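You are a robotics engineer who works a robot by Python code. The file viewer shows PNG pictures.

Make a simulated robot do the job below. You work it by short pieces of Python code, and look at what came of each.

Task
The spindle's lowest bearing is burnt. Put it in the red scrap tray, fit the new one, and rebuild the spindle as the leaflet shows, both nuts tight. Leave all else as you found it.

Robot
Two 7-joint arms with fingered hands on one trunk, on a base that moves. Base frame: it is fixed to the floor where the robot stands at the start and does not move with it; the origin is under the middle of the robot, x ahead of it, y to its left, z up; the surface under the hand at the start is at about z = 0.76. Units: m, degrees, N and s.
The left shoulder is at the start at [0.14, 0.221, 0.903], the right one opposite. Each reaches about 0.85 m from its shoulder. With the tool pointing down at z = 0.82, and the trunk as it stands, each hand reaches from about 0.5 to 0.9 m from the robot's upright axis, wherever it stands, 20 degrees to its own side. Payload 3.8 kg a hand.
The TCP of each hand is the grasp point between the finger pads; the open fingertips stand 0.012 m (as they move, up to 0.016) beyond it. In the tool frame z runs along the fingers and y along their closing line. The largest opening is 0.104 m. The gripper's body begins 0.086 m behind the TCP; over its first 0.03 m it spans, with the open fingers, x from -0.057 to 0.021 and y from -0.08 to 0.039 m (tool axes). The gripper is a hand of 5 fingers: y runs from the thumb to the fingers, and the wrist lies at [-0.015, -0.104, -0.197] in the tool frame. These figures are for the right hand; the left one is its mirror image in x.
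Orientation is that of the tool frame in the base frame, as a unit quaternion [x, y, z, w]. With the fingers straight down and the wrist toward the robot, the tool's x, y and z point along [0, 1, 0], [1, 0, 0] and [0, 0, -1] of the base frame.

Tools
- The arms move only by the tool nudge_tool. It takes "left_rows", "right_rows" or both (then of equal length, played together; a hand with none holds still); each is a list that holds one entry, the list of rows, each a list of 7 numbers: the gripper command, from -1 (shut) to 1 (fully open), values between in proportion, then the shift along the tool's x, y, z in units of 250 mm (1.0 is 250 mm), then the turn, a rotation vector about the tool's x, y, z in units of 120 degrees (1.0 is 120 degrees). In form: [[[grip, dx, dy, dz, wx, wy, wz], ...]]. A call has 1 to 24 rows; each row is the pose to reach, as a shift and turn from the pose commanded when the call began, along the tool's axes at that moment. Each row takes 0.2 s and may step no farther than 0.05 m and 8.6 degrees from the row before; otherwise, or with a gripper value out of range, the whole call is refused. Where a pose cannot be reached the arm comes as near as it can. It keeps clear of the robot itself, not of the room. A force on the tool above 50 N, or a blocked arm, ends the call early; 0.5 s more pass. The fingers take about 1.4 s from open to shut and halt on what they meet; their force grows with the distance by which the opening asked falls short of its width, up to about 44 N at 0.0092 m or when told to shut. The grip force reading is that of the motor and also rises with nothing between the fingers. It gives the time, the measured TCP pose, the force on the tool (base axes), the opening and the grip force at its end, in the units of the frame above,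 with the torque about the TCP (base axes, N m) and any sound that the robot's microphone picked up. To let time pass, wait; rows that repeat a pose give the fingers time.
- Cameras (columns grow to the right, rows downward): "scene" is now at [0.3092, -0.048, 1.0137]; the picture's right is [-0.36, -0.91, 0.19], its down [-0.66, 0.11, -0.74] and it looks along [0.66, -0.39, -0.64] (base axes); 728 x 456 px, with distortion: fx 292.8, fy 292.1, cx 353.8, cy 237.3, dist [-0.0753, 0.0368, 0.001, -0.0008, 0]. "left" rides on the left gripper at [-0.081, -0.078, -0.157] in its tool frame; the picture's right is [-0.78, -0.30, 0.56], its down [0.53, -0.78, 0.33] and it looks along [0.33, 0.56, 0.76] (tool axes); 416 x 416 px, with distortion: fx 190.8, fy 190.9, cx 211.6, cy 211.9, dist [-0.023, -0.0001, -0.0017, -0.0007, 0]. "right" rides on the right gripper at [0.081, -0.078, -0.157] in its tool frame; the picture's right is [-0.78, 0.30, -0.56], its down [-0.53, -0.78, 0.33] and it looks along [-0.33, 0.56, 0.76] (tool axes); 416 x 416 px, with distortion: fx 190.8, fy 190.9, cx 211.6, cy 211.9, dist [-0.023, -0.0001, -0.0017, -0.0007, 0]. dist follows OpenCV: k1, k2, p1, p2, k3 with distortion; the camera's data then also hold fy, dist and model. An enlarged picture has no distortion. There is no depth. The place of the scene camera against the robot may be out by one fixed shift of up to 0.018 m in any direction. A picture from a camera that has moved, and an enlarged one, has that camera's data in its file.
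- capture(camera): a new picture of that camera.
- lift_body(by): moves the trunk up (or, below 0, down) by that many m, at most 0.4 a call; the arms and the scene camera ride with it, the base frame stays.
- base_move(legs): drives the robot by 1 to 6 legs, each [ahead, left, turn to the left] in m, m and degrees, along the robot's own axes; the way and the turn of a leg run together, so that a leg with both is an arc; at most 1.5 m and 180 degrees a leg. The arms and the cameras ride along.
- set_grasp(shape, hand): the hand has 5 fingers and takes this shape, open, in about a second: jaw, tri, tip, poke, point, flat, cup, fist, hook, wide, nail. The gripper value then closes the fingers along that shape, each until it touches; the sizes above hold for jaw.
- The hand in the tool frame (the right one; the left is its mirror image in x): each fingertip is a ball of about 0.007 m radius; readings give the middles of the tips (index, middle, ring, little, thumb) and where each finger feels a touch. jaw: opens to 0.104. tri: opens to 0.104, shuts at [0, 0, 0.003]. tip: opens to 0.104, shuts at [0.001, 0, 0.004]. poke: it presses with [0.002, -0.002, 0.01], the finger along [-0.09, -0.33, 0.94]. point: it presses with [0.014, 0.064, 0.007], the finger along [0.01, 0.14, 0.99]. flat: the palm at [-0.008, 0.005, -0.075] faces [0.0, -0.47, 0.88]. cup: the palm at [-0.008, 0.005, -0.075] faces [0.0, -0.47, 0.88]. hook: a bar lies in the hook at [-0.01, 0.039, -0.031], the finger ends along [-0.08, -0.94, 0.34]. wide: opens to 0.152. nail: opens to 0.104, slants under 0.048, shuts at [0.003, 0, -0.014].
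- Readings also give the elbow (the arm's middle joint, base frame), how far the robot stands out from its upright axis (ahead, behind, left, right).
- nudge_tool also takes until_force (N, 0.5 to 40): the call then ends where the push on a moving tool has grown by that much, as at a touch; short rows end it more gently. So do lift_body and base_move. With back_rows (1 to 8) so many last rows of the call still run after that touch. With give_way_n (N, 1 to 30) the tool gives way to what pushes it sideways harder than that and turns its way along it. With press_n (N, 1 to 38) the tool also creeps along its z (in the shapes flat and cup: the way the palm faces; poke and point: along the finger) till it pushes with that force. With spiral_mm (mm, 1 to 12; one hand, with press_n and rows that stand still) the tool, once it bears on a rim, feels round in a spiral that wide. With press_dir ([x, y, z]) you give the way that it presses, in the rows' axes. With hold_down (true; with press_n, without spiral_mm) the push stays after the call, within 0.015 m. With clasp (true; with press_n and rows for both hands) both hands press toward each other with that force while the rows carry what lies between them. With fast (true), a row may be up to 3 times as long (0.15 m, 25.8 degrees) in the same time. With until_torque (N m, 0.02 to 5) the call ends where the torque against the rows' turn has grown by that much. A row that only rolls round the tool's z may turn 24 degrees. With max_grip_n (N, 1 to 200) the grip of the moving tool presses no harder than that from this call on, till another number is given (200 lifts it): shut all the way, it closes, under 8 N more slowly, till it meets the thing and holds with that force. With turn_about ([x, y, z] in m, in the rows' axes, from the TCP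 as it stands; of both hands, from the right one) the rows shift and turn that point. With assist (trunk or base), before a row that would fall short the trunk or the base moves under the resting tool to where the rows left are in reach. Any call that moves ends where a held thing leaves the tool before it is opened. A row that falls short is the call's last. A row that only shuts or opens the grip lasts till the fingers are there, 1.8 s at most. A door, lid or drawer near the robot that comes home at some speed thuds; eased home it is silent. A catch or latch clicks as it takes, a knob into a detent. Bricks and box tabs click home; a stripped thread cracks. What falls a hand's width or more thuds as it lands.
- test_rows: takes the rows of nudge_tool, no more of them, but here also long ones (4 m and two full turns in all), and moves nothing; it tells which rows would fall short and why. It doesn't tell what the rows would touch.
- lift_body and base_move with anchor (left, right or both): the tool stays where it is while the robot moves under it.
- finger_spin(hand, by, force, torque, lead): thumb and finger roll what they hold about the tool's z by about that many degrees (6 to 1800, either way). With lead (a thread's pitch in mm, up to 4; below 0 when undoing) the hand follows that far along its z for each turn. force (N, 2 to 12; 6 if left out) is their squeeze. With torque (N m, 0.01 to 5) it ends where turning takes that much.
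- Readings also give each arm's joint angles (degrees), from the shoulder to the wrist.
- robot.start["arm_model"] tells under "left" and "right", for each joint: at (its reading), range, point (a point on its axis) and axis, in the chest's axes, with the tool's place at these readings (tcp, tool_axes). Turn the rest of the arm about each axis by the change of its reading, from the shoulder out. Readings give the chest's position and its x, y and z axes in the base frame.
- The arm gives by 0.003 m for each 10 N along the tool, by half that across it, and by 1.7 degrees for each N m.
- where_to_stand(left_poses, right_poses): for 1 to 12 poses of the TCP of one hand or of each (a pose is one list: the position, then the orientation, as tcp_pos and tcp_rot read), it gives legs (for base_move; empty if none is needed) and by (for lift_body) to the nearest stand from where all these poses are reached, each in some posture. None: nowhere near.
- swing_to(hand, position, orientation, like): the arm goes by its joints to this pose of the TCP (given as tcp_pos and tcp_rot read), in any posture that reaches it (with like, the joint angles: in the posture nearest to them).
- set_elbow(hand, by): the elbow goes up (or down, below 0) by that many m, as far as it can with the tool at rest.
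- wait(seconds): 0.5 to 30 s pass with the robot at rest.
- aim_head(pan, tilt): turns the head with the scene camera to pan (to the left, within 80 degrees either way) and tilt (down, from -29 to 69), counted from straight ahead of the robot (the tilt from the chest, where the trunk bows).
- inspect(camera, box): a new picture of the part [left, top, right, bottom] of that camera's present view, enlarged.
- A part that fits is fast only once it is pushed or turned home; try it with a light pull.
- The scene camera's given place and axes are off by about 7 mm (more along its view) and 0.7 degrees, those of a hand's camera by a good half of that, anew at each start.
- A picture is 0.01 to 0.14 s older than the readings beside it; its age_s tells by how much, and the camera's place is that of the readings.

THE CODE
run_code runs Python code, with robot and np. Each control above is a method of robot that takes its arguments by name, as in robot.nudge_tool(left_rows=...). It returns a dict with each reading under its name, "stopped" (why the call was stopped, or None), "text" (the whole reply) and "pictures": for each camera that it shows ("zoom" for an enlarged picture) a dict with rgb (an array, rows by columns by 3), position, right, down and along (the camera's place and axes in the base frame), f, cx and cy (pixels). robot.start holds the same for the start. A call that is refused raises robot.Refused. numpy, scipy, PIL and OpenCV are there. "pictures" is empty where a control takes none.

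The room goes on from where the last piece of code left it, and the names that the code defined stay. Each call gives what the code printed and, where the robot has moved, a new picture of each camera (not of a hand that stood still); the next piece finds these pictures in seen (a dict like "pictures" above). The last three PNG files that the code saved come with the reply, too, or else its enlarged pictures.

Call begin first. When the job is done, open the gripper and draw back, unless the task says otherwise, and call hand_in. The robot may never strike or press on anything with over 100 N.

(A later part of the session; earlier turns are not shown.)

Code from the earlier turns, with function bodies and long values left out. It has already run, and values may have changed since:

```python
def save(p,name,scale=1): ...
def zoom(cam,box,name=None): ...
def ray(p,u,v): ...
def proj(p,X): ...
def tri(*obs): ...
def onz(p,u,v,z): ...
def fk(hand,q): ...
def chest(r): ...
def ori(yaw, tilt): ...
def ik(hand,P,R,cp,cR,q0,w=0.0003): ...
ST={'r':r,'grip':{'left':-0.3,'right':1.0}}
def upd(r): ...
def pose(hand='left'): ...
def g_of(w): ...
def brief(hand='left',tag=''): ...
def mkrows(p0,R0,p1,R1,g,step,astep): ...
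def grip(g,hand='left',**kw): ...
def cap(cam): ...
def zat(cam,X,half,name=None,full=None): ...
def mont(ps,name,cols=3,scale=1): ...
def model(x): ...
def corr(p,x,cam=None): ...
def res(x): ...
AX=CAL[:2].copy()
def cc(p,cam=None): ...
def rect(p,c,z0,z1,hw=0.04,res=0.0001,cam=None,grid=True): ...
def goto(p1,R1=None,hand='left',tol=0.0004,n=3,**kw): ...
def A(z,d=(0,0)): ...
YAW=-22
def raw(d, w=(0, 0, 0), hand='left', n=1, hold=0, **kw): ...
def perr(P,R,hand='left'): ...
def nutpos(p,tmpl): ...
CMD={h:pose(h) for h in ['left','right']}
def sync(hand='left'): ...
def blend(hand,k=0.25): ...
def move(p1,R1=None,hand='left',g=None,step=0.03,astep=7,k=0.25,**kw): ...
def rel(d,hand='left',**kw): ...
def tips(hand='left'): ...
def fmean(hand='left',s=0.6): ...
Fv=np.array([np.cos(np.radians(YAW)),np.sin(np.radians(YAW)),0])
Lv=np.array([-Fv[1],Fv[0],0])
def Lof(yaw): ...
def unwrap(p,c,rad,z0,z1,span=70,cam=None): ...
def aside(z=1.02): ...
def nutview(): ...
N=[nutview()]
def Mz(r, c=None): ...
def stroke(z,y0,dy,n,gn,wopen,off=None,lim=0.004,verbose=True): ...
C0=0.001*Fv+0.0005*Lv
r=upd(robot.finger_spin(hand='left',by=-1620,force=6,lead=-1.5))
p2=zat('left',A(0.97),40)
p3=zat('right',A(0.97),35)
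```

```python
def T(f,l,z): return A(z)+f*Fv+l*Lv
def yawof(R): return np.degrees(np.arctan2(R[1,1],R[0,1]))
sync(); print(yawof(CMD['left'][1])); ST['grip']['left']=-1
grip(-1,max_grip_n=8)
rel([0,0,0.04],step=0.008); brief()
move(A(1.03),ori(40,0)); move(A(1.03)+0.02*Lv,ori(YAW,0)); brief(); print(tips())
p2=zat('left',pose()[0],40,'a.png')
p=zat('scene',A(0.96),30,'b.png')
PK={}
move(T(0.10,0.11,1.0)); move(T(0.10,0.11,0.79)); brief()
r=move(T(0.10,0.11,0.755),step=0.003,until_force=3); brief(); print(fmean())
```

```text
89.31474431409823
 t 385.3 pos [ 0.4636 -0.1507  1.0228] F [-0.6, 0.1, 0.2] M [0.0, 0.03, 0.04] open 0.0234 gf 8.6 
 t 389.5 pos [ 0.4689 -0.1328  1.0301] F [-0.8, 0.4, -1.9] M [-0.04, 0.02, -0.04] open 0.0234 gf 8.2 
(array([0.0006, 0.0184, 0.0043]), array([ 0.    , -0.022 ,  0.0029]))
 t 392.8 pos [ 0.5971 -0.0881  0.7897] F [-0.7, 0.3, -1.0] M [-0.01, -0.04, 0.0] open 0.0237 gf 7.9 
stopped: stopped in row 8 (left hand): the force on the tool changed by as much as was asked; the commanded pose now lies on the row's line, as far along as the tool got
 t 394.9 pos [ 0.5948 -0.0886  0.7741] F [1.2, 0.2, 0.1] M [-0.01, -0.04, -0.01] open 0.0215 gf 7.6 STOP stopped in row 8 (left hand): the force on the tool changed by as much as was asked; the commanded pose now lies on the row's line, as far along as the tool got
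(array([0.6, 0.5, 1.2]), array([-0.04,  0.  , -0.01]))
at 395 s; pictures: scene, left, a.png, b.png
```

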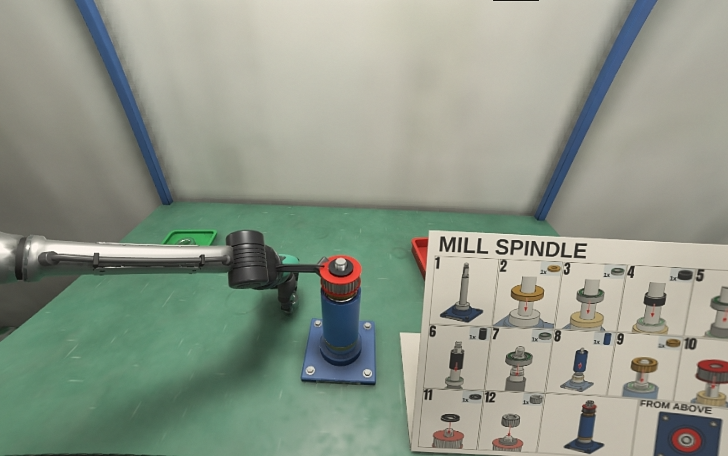

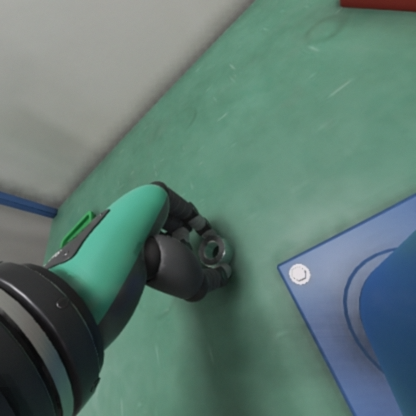

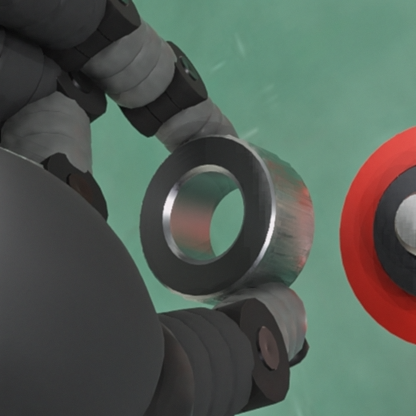

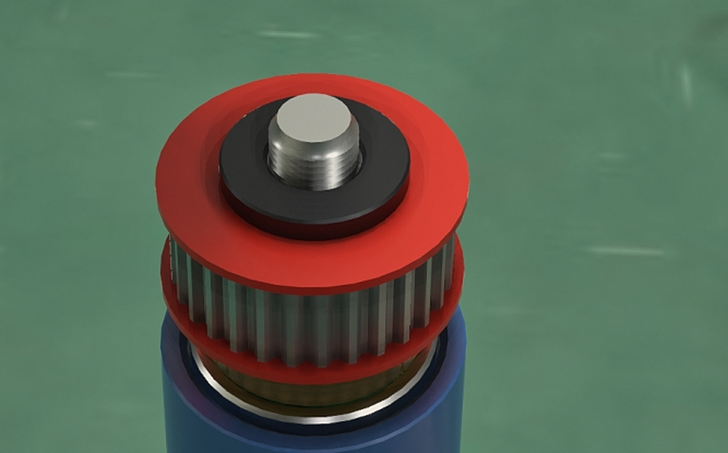

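```python
p3=zat('right',A(0.94),45,'b.png')
move(T(0.10,0.13,0.79),step=0.01); move(T(0.10,0.19,0.79)); brief()
p2=zat('left',pose()[0],40)
r=move(T(0.10,0.19,0.755),step=0.003,until_force=3); brief(); print(fmean(),tips(),r.get('left_touch'))
mont([p2,zat('left',pose()[0],40)],'a.png',2)
```

```text
t 397.3 pos [ 0.6246 -0.0156  0.7879] F [0.1, -0.1, -0.2] M [-0.03, 0.04, -0.01] open 0.0215 gf 8.0 
stopped: stopped in row 8 (left hand): the force on the tool changed by as much as was asked; the commanded pose now lies on the row's line, as far along as the tool got
 t 399.3 pos [ 0.6259 -0.0136  0.7726] F [-0.4, -0.8, 0.1] M [-0.05, -0.01, 0.05] open 0.0216 gf 8.6 STOP stopped in row 8 (left hand): the force on the tool changed by as much as was asked; the commanded pose now lies on the row's line, as far along as the tool got
(array([ 0.1, -1.3,  0.3]), array([0.05, 0.  , 0.03])) (array([0.0001, 0.0182, 0.0052]), array([ 0.0001, -0.0222,  0.0034])) [[-0.0006, 0.0137, 0.0046], None, None, None, [0.0008, -0.0165, 0.0032]]
at 400 s; pictures: scene, left, b.png, a.png
```

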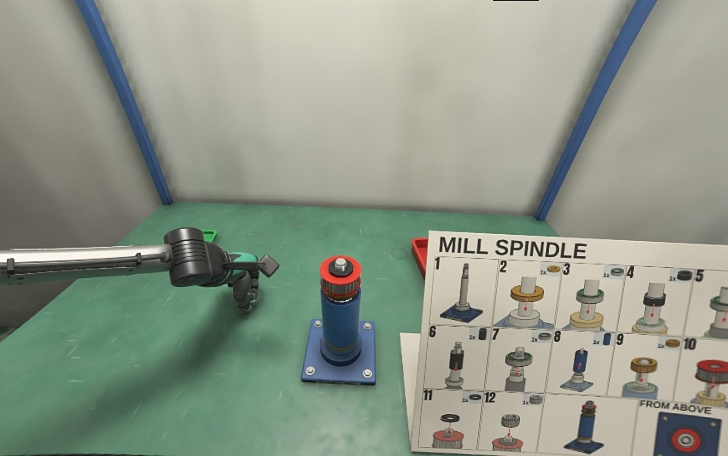

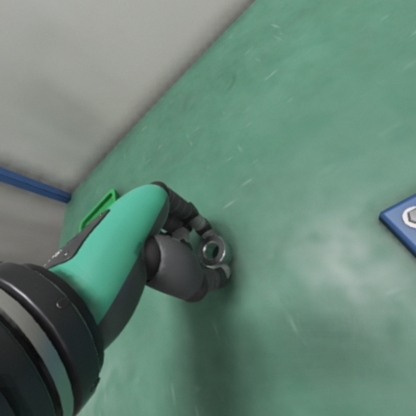

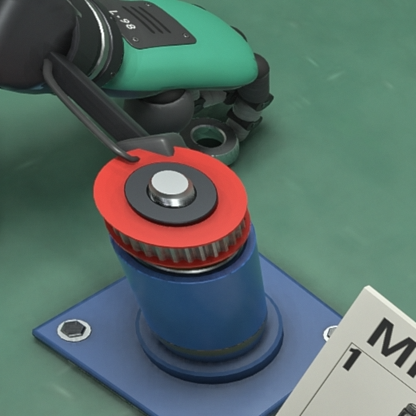

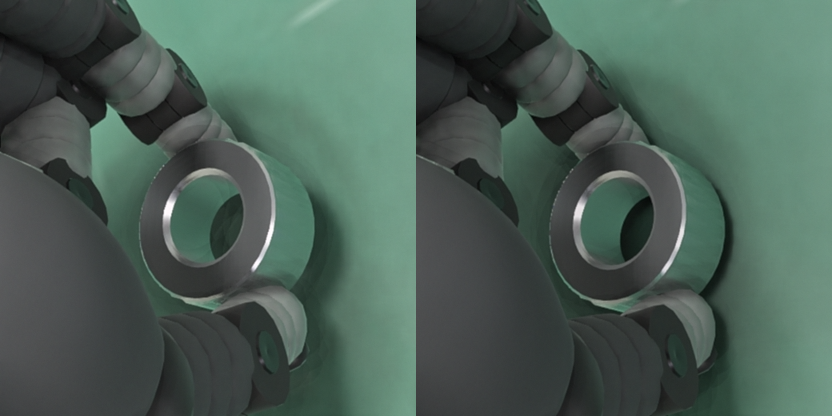

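```python
rel([0,0,-0.0008]); brief()
grip(g_of(0.048)); brief(); PK['nut']=T(0.10,0.19,0.772)
p2=zat('left',pose()[0],40)
rel([0,0,0.03],step=0.01); p3=zat('left',PK['nut'],40); mont([p2,p3],'a.png',2)
rel([0,0,0.22])
p=zat('scene',A(0.96),30); save({'rgb':rect(p,AX,0.93,0.985)},'b.png')
upd(robot.set_grasp(shape='nail',hand='left')); ST['grip']['left']=g_of(0.046)
move(A(1.02)+C0,ori(YAW,0)); brief(); print(ST['r']['left_fingertips'])
p2=zat('left',A(1.01),50); p3=zat('right',A(1.0),35); mont([p2,p3],'c.png',2)
```

```text
t 400.4 pos [ 0.6254 -0.0115  0.7741] F [-0.3, 0.1, -0.2] M [0.0, -0.03, -0.01] open 0.0216 gf 7.7 
 t 402.1 pos [ 0.6267 -0.0116  0.7732] F [0.1, -0.9, 0.7] M [0.0, 0.04, -0.02] open 0.0491 gf 0.2 
 t 408.4 pos [ 0.4661 -0.1544  1.0201] F [-0.6, -0.4, 0.5] M [-0.02, -0.01, 0.01] open 0.0476 gf 0.0 
[[-0.0003, 0.0306, -0.014], [0.0089, -0.0038, -0.0474], [0.0251, -0.007, -0.0544], [0.0353, -0.0082, -0.0612], [-0.0011, -0.0304, -0.0142]]
at 408 s; pictures: scene, left, a.png, b.png, c.png
```

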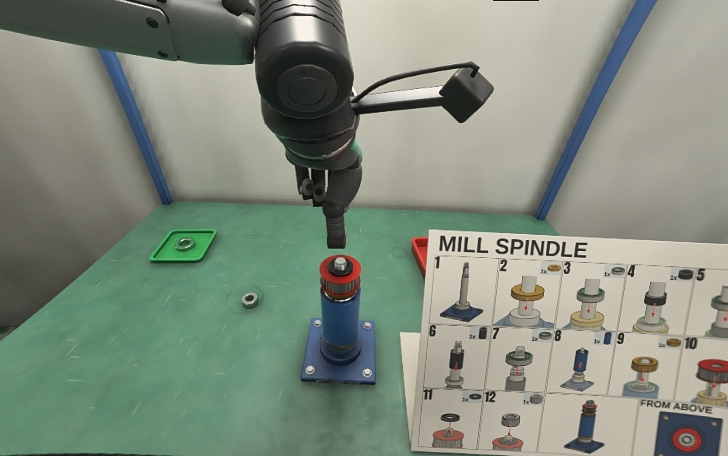

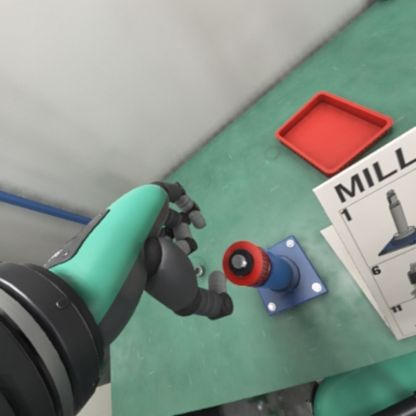

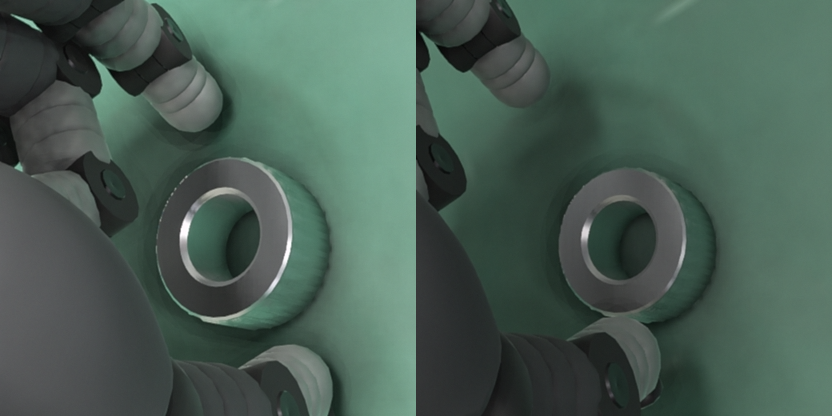

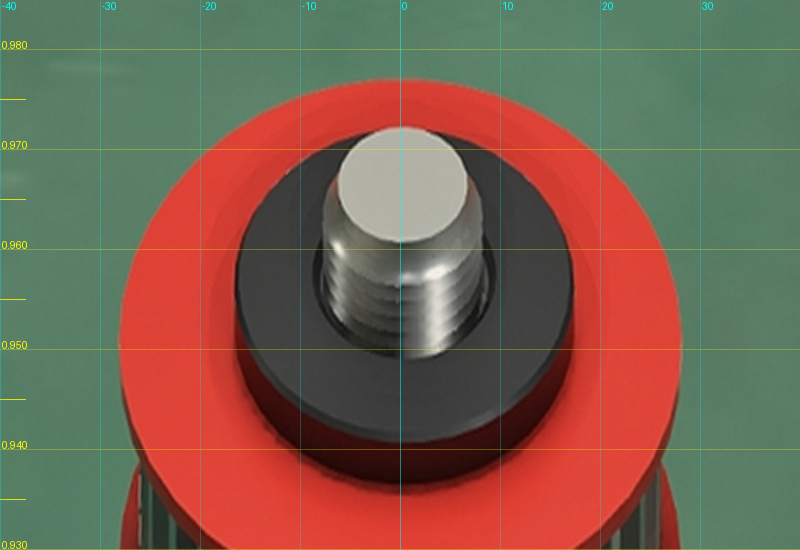

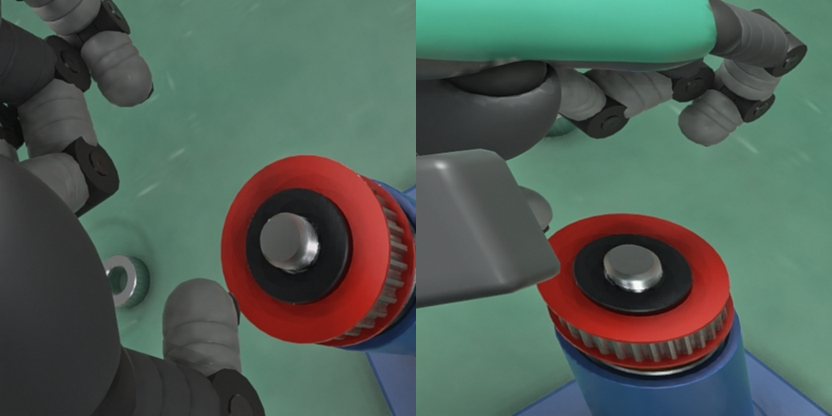

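```python
C0=0.0007*Fv+0.0003*Lv
move(A(0.975)+C0,g=g_of(0.042),step=0.015); move(A(0.96)+C0,step=0.01); brief(); print(tips())
a=zat('left',A(0.957),45); b=zat('right',A(0.957),35)
r=move(A(0.94)+C0,step=0.002,until_force=2.5); brief(); print(tips(),r.get('left_touch'))
mont([a,b,zat('left',A(0.957),45),zat('right',A(0.957),35)],'c.png',2)
```

```text
t 410.4 pos [ 0.4626 -0.1526  0.959 ] F [-0.4, 0.0, 0.0] M [0.0, -0.01, -0.03] open 0.0416 gf 0.1 
(array([-0.0009,  0.0279, -0.0143]), array([-0.0011, -0.0287, -0.0151]))
stopped: stopped in row 7 (left hand): the force on the tool changed by as much as was asked; the commanded pose now lies on the row's line, as far along as the tool got
 t 412.3 pos [ 0.4632 -0.1526  0.9501] F [0.0, 0.6, 1.6] M [-0.03, -0.06, 0.06] open 0.0419 gf 0.1 STOP stopped in row 7 (left hand): the force on the tool changed by as much as was asked; the commanded pose now lies on the row's line, as far along as the tool got
(array([-0.0009,  0.0279, -0.0143]), array([-0.0011, -0.0287, -0.0151])) [[-0.0048, 0.0241, -0.0056], None, None, None, None]
at 412 s; pictures: scene, left, c.png
```

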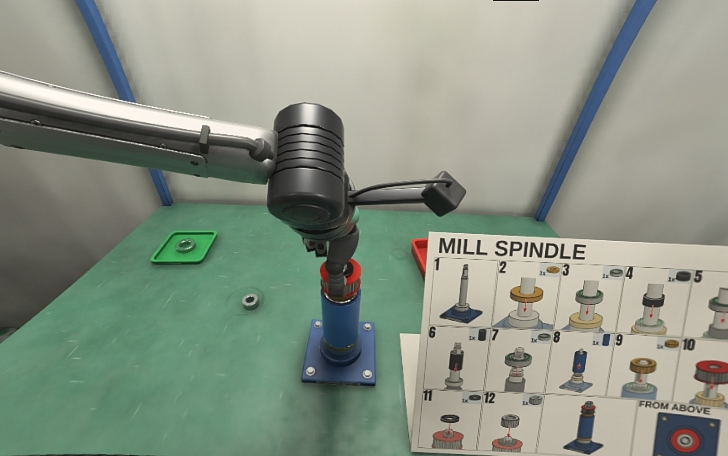

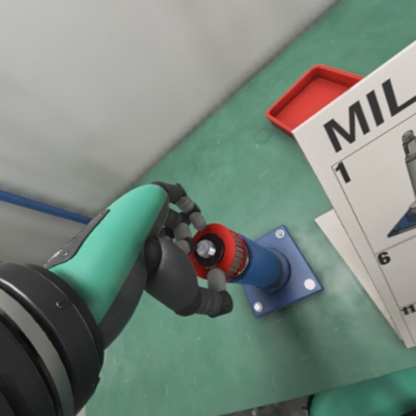

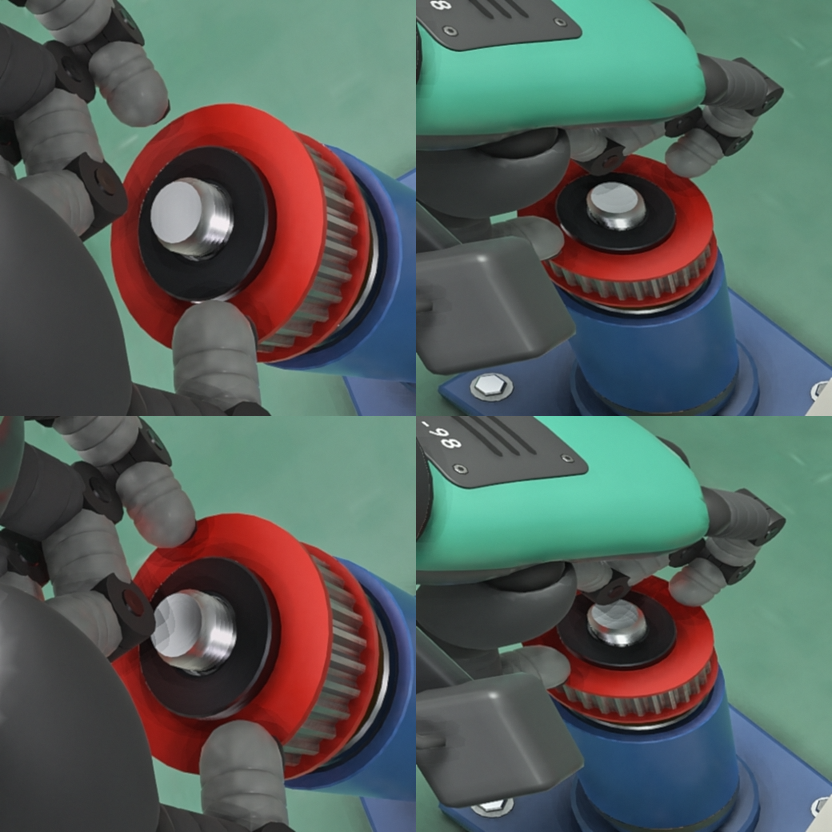

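```python
r=grip(-1,max_grip_n=5,press_n=2); sync(); brief(); print(tips(),r.get('left_touch'))
a=zat('left',A(0.957),45); b=zat('right',A(0.957),35)
CMD['left']=(A(CMD['left'][0][2])+C0,ori(YAW,0))
for i in range(3):
    r=rel([0,0,0.004]); brief()
r=rel([0,0,0.02],step=0.008); brief(); print(tips(),r.get('left_touch'))
mont([a,b,zat('left',A(0.98),45),zat('right',A(0.975),35)],'c.png',2)
```

```text
t 413.8 pos [ 0.4644 -0.1527  0.9501] F [0.7, -0.8, 0.3] M [0.02, 0.0, -0.02] open 0.0286 gf 5.0 
(array([-0.0024,  0.0212, -0.0136]), array([-0.0017, -0.0243, -0.0147])) [[0.0014, 0.0156, -0.0089], None, None, None, [-0.0013, -0.0169, -0.0099]]
 t 414.5 pos [ 0.4631 -0.1525  0.9527] F [3.1, -1.2, -0.7] M [0.02, 0.04, -0.01] open 0.0277 gf 4.8 
 t 415.0 pos [ 0.4632 -0.152   0.9556] F [3.1, -1.6, -1.2] M [0.01, 0.01, 0.0] open 0.0271 gf 5.2 
 t 415.6 pos [ 0.4631 -0.153   0.9606] F [2.7, -0.7, -1.5] M [0.01, 0.01, 0.02] open 0.027 gf 4.5 
 t 416.5 pos [ 0.4636 -0.1531  0.981 ] F [0.1, 0.2, -0.2] M [-0.03, 0.0, 0.0] open 0.0269 gf 4.7 
(array([-0.0025,  0.0207, -0.0128]), array([-0.0027, -0.0231, -0.0151])) [[0.0023, 0.0156, -0.0083], None, None, None, [0.0017, -0.0168, -0.0069]]
at 417 s; pictures: scene, left, c.png
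```

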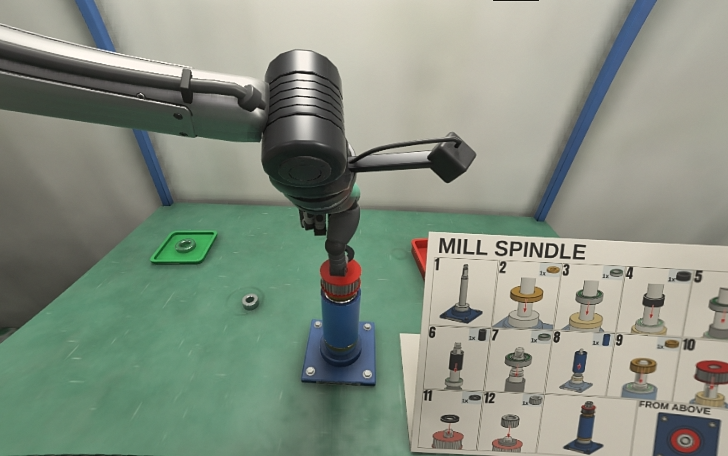

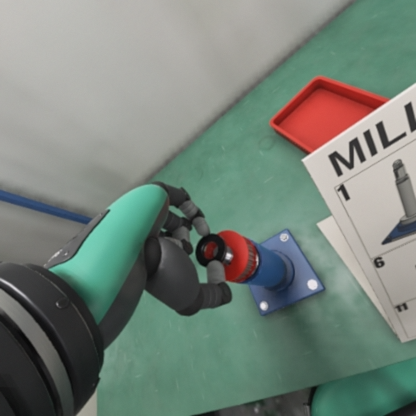

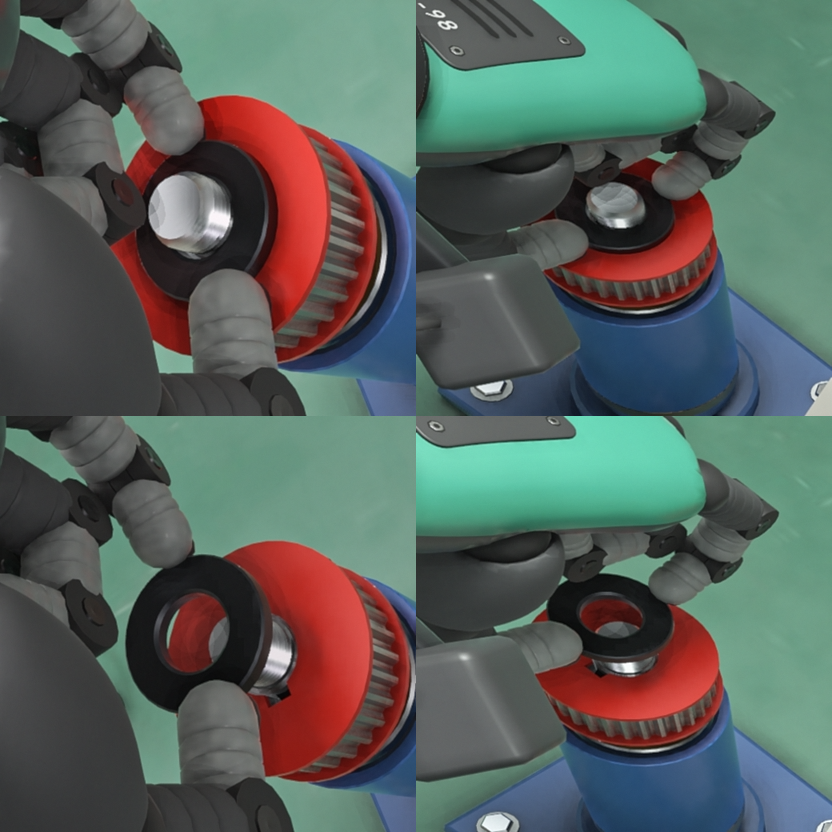

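```python
def setdown(name,f,l,ztouch,wopen,zt=None,R=None,force=2.5,up=0.04):
    if zt: 
        rel([0,0,max(0,zt-CMD['left'][0][2])]); r=move(T(f,l,zt),R)
        if r['stopped']: return
    r=move(T(f,l,ztouch+0.012),R); brief()
    if r['stopped']: return
    r=move(T(f,l,ztouch-0.008),step=0.002,until_force=force); brief()
    if not r['stopped'] or 'force' not in r['stopped']: print('!! no touch'); return
    z=pose()[0][2]; a=zat('left',pose()[0],45)
    grip(g_of(wopen)); brief(); PK[name]=(T(f,l,z),CMD['left'][1].copy()); b=zat('left',pose()[0],45)
    rel([0,0,up],step=0.01); brief(); c=zat('left',T(f,l,z),45); mont([a,b,c],'a.png')
setdown('washer',0.10,0.27,0.7555,0.046,zt=1.0,R=ori(YAW,0))
rel([0,0,0.2])
p=zat('scene',A(0.955),30,'b.png'); Pkey=p
```

```text
!! cmd/meas differ [-2.5  3.4  0.1]
 t 421.8 pos [0.6535 0.0638 0.7676] F [-0.1, -0.7, -0.1] M [-0.02, -0.02, -0.04] open 0.0268 gf 5.2 
stopped: stopped in row 9 (left hand): the force on the tool changed by as much as was asked; the commanded pose now lies on the row's line, as far along as the tool got
 t 424.2 pos [0.6569 0.0589 0.7562] F [0.2, 0.7, 0.8] M [-0.01, 0.02, -0.03] open 0.0272 gf 5.2 STOP stopped in row 9 (left hand): the force on the tool changed by as much as was asked; the commanded pose now lies on the row's line, as far along as the tool got
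 t 425.7 pos [0.657  0.0588 0.7558] F [-0.3, -0.9, 0.8] M [0.02, 0.01, -0.03] open 0.0456 gf 0.0 
 t 426.9 pos [0.6553 0.0602 0.7963] F [0.2, -0.2, -1.0] M [-0.02, -0.05, -0.01] open 0.0456 gf 0.2
at 429 s; pictures: scene, left, a.png, b.png
```

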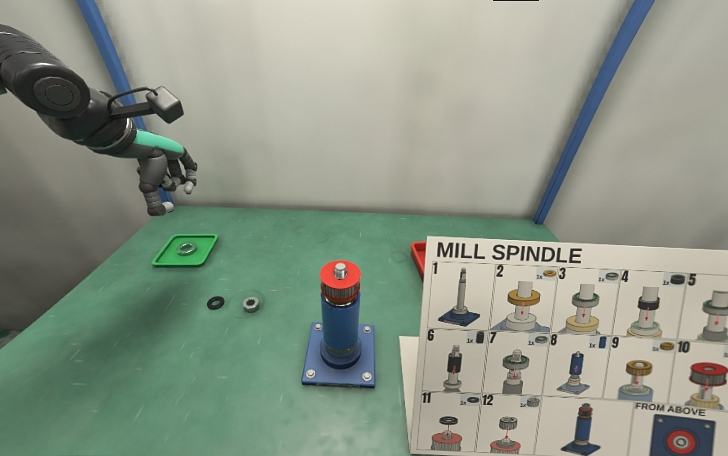

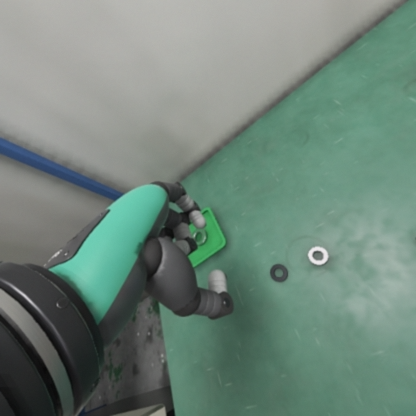

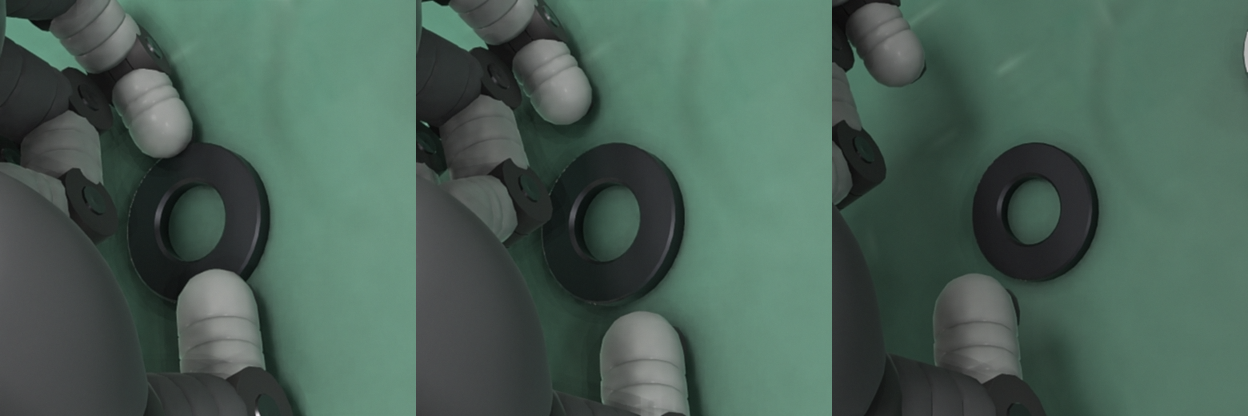

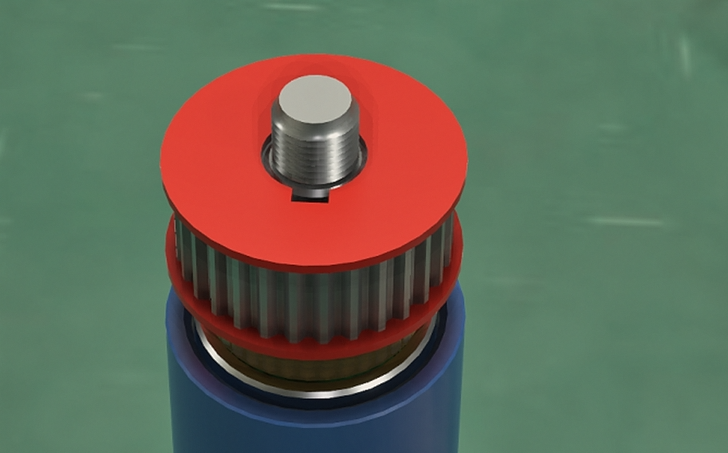

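```python
def shape(s,w):
    upd(robot.set_grasp(shape=s,hand='left')); ST['grip']['left']=g_of(w)
def tch():
    t=ST['r'].get('left_touch') or []
    return [None if x is None else (np.array(x)*1000).round(1).tolist() for x in t]
shape('tri',0.078)
move(A(1.01)+C0,ori(YAW,0)); move(A(0.98)+C0); move(A(0.945)+C0,step=0.012); brief()
r=grip(-1,max_grip_n=12); brief(); print(tips(),tch())
a=zat('left',A(0.945),55); b=zat('right',A(0.945),35)
for i in range(4):
    r=rel([0,0,0.005],k=0.1); brief()
    if r['stopped'] or np.linalg.norm(r['left_force'])>10: break
mont([a,b,zat('left',A(0.965),55),zat('right',A(0.96),35)],'c.png',2)
```

```text
t 434.1 pos [ 0.4608 -0.1532  0.9443] F [0.0, -0.5, 0.2] M [0.05, -0.03, 0.0] open 0.0785 gf 0.1 
 t 436.4 pos [ 0.4607 -0.1532  0.9443] F [-0.5, 0.0, -0.5] M [-0.01, -0.03, -0.02] open 0.0486 gf 11.8 
(array([-0.0087,  0.0325,  0.0042]), array([-0.0003, -0.0291,  0.0029])) [[-7.0, 29.3, 3.6], [8.9, 29.3, 4.5], None, None, [0.1, -23.4, 3.2]]
 t 437.1 pos [ 0.4618 -0.1515  0.9491] F [-0.3, -0.5, -1.3] M [-0.03, 0.03, -0.01] open 0.0485 gf 12.2 
 t 437.7 pos [ 0.4614 -0.1527  0.9548] F [-1.2, -1.2, -1.7] M [0.0, 0.01, -0.02] open 0.0481 gf 12.3 
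 t 438.4 pos [ 0.4622 -0.1513  0.9584] F [-0.9, -2.0, -1.8] M [-0.02, -0.03, 0.02] open 0.0481 gf 12.7 
 t 438.9 pos [ 0.4621 -0.1525  0.9621] F [0.3, -2.7, -2.8] M [-0.01, 0.04, -0.02] open 0.048 gf 11.6
at 439 s; pictures: scene, left, c.png
```

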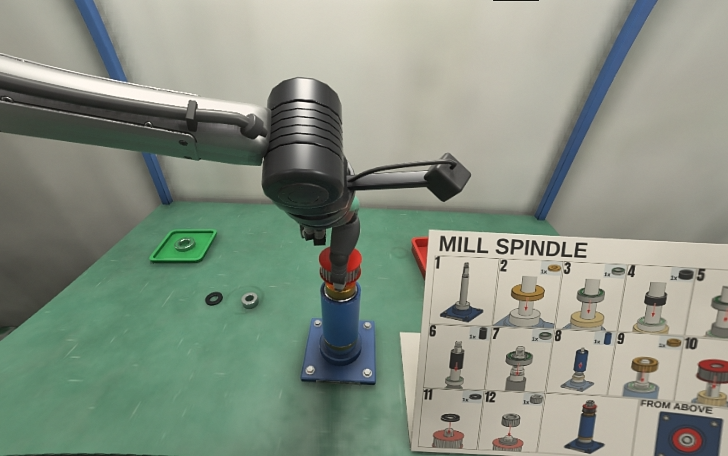

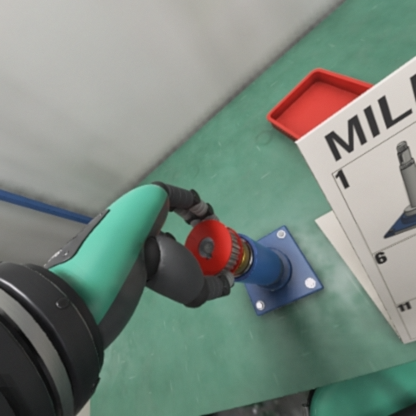

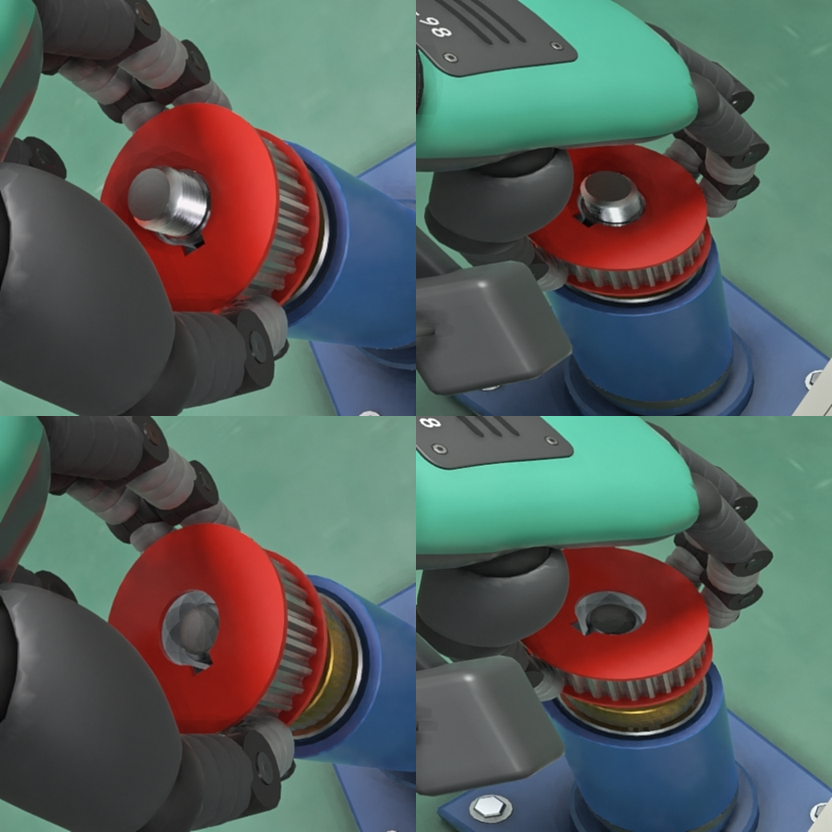

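```python
for i in range(4):
    r=rel([0,0,0.008],k=0.1); brief()
    if r['stopped'] or np.linalg.norm(r['left_force'])>10: break
REF={}
REF['pulley']=(zat('left',pose()[0],55,'b.png'),pose(),tips(),tch()); print(tch())
setdown('pulley',0.10,0.37,0.7765,0.078,zt=1.0,R=ori(YAW,0),up=0.05)
rel([0,0,0.17])
p=zat('scene',A(0.94),34); save({'rgb':rect(p,AX,0.885,0.98)},'c.png')
```

```text
t 439.5 pos [ 0.4636 -0.1503  0.9726] F [-0.2, -1.0, -1.7] M [-0.03, -0.01, -0.01] open 0.048 gf 12.2 
 t 440.0 pos [ 0.464  -0.1507  0.9811] F [-0.6, 0.7, -1.8] M [0.02, 0.0, 0.02] open 0.048 gf 11.6 
 t 440.7 pos [ 0.4632 -0.1514  0.9895] F [0.0, 0.2, -0.6] M [0.02, 0.0, -0.01] open 0.048 gf 11.9 
 t 441.4 pos [ 0.4633 -0.1516  0.9973] F [-0.5, 0.1, -1.2] M [-0.01, -0.02, 0.0] open 0.048 gf 11.5 
[[-6.8, 29.9, 3.8], [9.1, 29.1, 4.2], None, None, [-0.4, -23.9, 2.6]]
 t 447.3 pos [0.6939 0.1537 0.7882] F [0.2, 0.5, -1.2] M [0.01, 0.03, -0.01] open 0.0474 gf 11.9 
stopped: stopped in row 10 (left hand): the force on the tool changed by as much as was asked; the commanded pose now lies on the row's line, as far along as the tool got
 t 450.0 pos [0.6939 0.1528 0.7717] F [-0.3, 0.2, -0.3] M [0.0, -0.01, 0.04] open 0.0472 gf 12.4 STOP stopped in row 10 (left hand): the force on the tool changed by as much as was asked; the commanded pose now lies on the row's line, as far along as the tool got
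 t 451.7 pos [0.6942 0.1527 0.7714] F [1.0, -0.5, 0.6] M [-0.03, 0.0, -0.02] open 0.0801 gf 0.1 
 t 453.1 pos [0.6938 0.1533 0.8226] F [-0.3, 0.3, -0.5] M [0.01, 0.0, 0.04] open 0.0787 gf 0.0
at 455 s; pictures: scene, left, b.png, a.png, c.png
```

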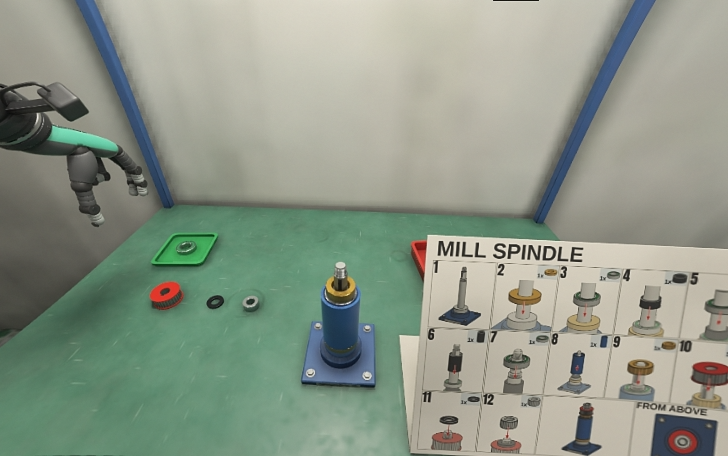

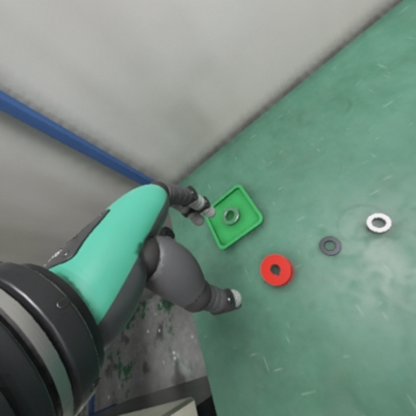

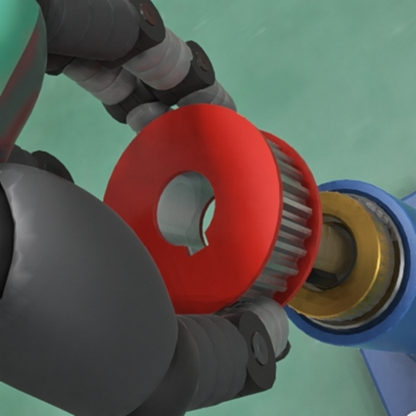

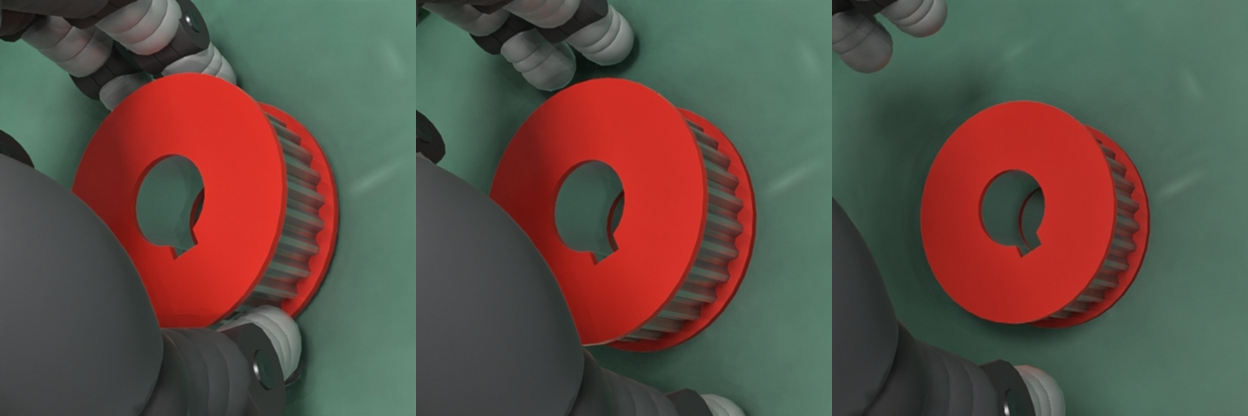

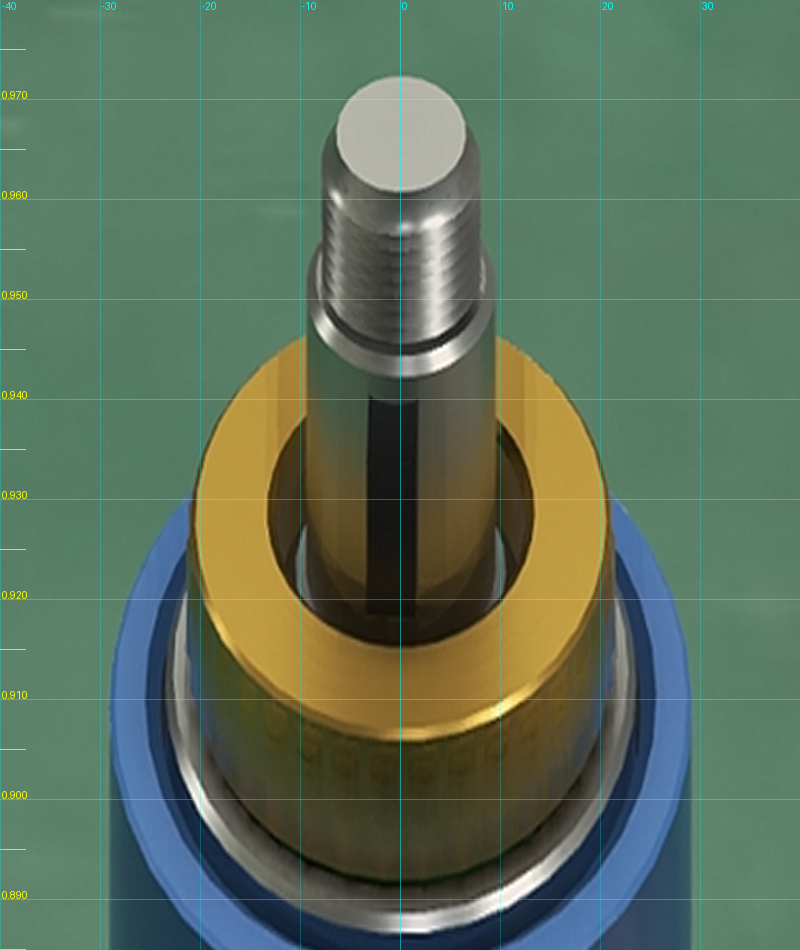

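```python
def brassview():
    p=zat('scene',A(0.925),30); return rect(p,AX,0.885,0.96,0.03,0.0001,grid=False)
B=[brassview()]
ST['grip']['left']=g_of(0.062)
move(A(1.01)+C0,ori(-50,0)); move(A(0.96)+C0); r=move(A(0.926)+C0,step=0.006,until_force=4); brief(); print(tch())
mont([zat('left',A(0.925),55),zat('right',A(0.925),35)],'c.png',2)
if not r['stopped']: o=stroke(0.926,-50,4,10,28,0.062)
```

```text
t 460.2 pos [ 0.4629 -0.1532  0.9265] F [0.2, -0.3, -0.9] M [-0.01, -0.01, -0.02] open 0.062 gf 0.0 
[]
0 Mz 0.01 Ftool [-1.   1.2  0. ] gf 8.2 op 0.037 [[-7.7, 19.5, 4.3], [4.7, 25.1, 11.6], [1.6, -21.9, 3.0]]
4 Mz -0.07 Ftool [-0.8  0.6 -2.4] gf 14.1 op 0.0341 [[-6.3, 22.4, 9.2], [8.1, 20.0, 4.2], [1.7, -21.2, 4.4]]
8 Mz -0.05 Ftool [-2.4 -0.4 -2.1] gf 21.2 op 0.0306 [[-7.5, 17.5, 3.7], [4.8, 20.6, 9.8], [1.6, -20.6, 1.8]]
12 Mz -0.19 Ftool [-2.6  0.8 -2.1] gf 27.0 op 0.0276 [[-9.3, 17.1, 3.3], [5.0, 20.9, 9.1], [2.6, -20.1, 2.2]]
16 Mz -0.24 Ftool [-3.4  1.9 -3. ] gf 28.0 op 0.0262 [[-5.5, 21.0, 10.6], [7.9, 20.6, 5.1], [2.0, -18.8, 2.1]]
20 Mz -0.33 Ftool [-1.6 -0.2 -2.7] gf 27.7 op 0.0252 [[-8.3, 20.0, 9.6], [8.2, 20.2, 5.9], [3.3, -18.3, 2.0]]
24 Mz -0.48 Ftool [-3.5 -0.9 -4.8] gf 28.3 op 0.0245 [[-8.3, 20.4, 10.2], [6.6, 20.9, 7.1], [3.4, -18.1, 1.3]]
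28 Mz -0.24 Ftool [-2.5  0.6 -4.8] gf 28.5 op 0.0243 [[-9.2, 18.0, 5.6], [9.3, 20.0, 5.0], [-9.3, -16.1, 2.2]]
at 470 s; pictures: scene, left, c.png
```

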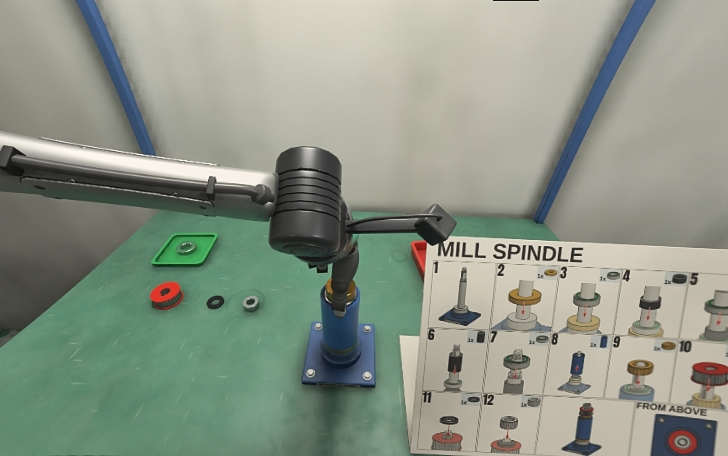

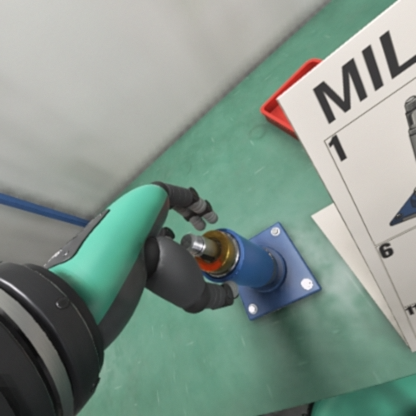

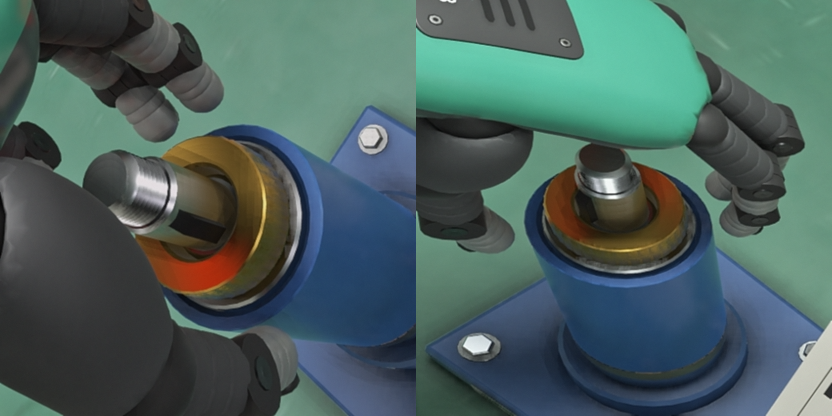

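```python
def gripwait(gn,n=6):
    r=grip(-1,max_grip_n=gn)
    for i in range(n):
        if r['left_grasp_force']>min(gn,43)*0.93: break
        r=upd(robot.nudge_tool(left_rows=[[[-1,0,0,0,0,0,0]]*2]))
    return r
def stroke(z,y0,dy,n,gn,wopen,off=None,lim=0.006,verbose=True):
    off=C0 if off is None else off
    move(A(z)+off,ori(y0,0),g=g_of(wopen),step=0.012)
    r=gripwait(gn); out=[]
    for k in range(0,n+1):
        if k: r=move(A(z)+off,ori(y0+dy*k,0),k=0)
        R=pose()[1]; Ft=R.T@np.array(r['left_force']); t=r.get('left_touch') or [None]*5
        out.append(Mz(r))
        if verbose: print(dy*k,'Mz %.2f'%Mz(r),'Ftool',Ft.round(1),'gf',r['left_grasp_force'],'op',r['left_opening'],[x for x in tch() if x])
        if r['stopped'] or np.linalg.norm(Ft)>14 or t[4] is None or abs(t[4][0])>lim: break
    r=grip(g_of(wopen)); 
    if np.linalg.norm(r['left_force'])>5: print('!! force after opening',r['left_force'])
    return out
aside(1.01); B.append(brassview())
move(A(1.01)+C0,ori(-50,0)); move(A(0.96)+C0); move(A(0.928)+C0,step=0.012)
o=stroke(0.928,-50,4,10,28,0.062)
aside(1.01); B.append(brassview())
save({'rgb':np.vstack([b[480:720] for b in B])},'a.png',1.5)
```

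```text
0 Mz 0.00 Ftool [ 1.6  1.6 -1.1] gf 28.2 op 0.03 [[-8.7, 18.9, 4.2], [5.8, 19.6, 9.0], [-0.7, -21.0, 3.6]]
4 Mz -0.08 Ftool [ 2.4  2.6 -0.5] gf 28.2 op 0.0291 [[-8.5, 18.8, 3.9], [5.6, 19.8, 7.0], [1.3, -20.8, 2.9]]
8 Mz -0.26 Ftool [-0.8 -0.4 -0.7] gf 27.8 op 0.0288 [[-8.6, 18.1, 4.7], [8.3, 19.8, 4.0], [3.0, -21.1, 3.5]]
12 Mz -0.31 Ftool [-3.   1.1  0.4] gf 27.9 op 0.0287 [[-9.2, 18.0, 4.4], [8.4, 20.2, 3.8], [0.1, -20.3, 2.6]]
16 Mz -0.34 Ftool [-3.7  0.3  0.3] gf 28.6 op 0.0286 [[-9.5, 16.8, 4.5], [7.9, 20.2, 3.7], [0.4, -19.5, 2.7]]
20 Mz -0.34 Ftool [-5.2 -0.1  0. ] gf 27.9 op 0.0285 [[-8.5, 17.3, 3.8], [8.1, 20.1, 3.1], [-0.5, -20.1, 3.3]]
24 Mz -0.21 Ftool [-1.4 -0.3 -0.9] gf 27.7 op 0.0287 [[-7.9, 17.7, 3.6], [6.7, 20.1, 5.2], [-2.1, -20.3, 2.8]]
28 Mz -0.06 Ftool [-0.3  2.3 -0.1] gf 28.0 op 0.0293 [[-7.1, 17.8, 4.1], [7.7, 18.0, 3.9], [-5.1, -19.7, 3.4]]
32 Mz -0.01 Ftool [-3.5  1.6  0.6] gf 28.0 op 0.0294 [[-6.9, 17.4, 4.7], [8.8, 18.8, 4.3], [-3.1, -19.9, 2.2]]
36 Mz -0.04 Ftool [-5.8  1.2  0.2] gf 27.9 op 0.0294 [[-7.5, 18.2, 4.2], [9.9, 20.1, 4.0], [-0.9, -19.6, 2.3]]
40 Mz -0.07 Ftool [-6.8  1.5  0.8] gf 27.9 op 0.0287 [[-7.1, 17.6, 3.5], [8.2, 20.3, 5.0], [1.4, -19.6, 3.6]]
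at 492 s; pictures: scene, left, a.png
```

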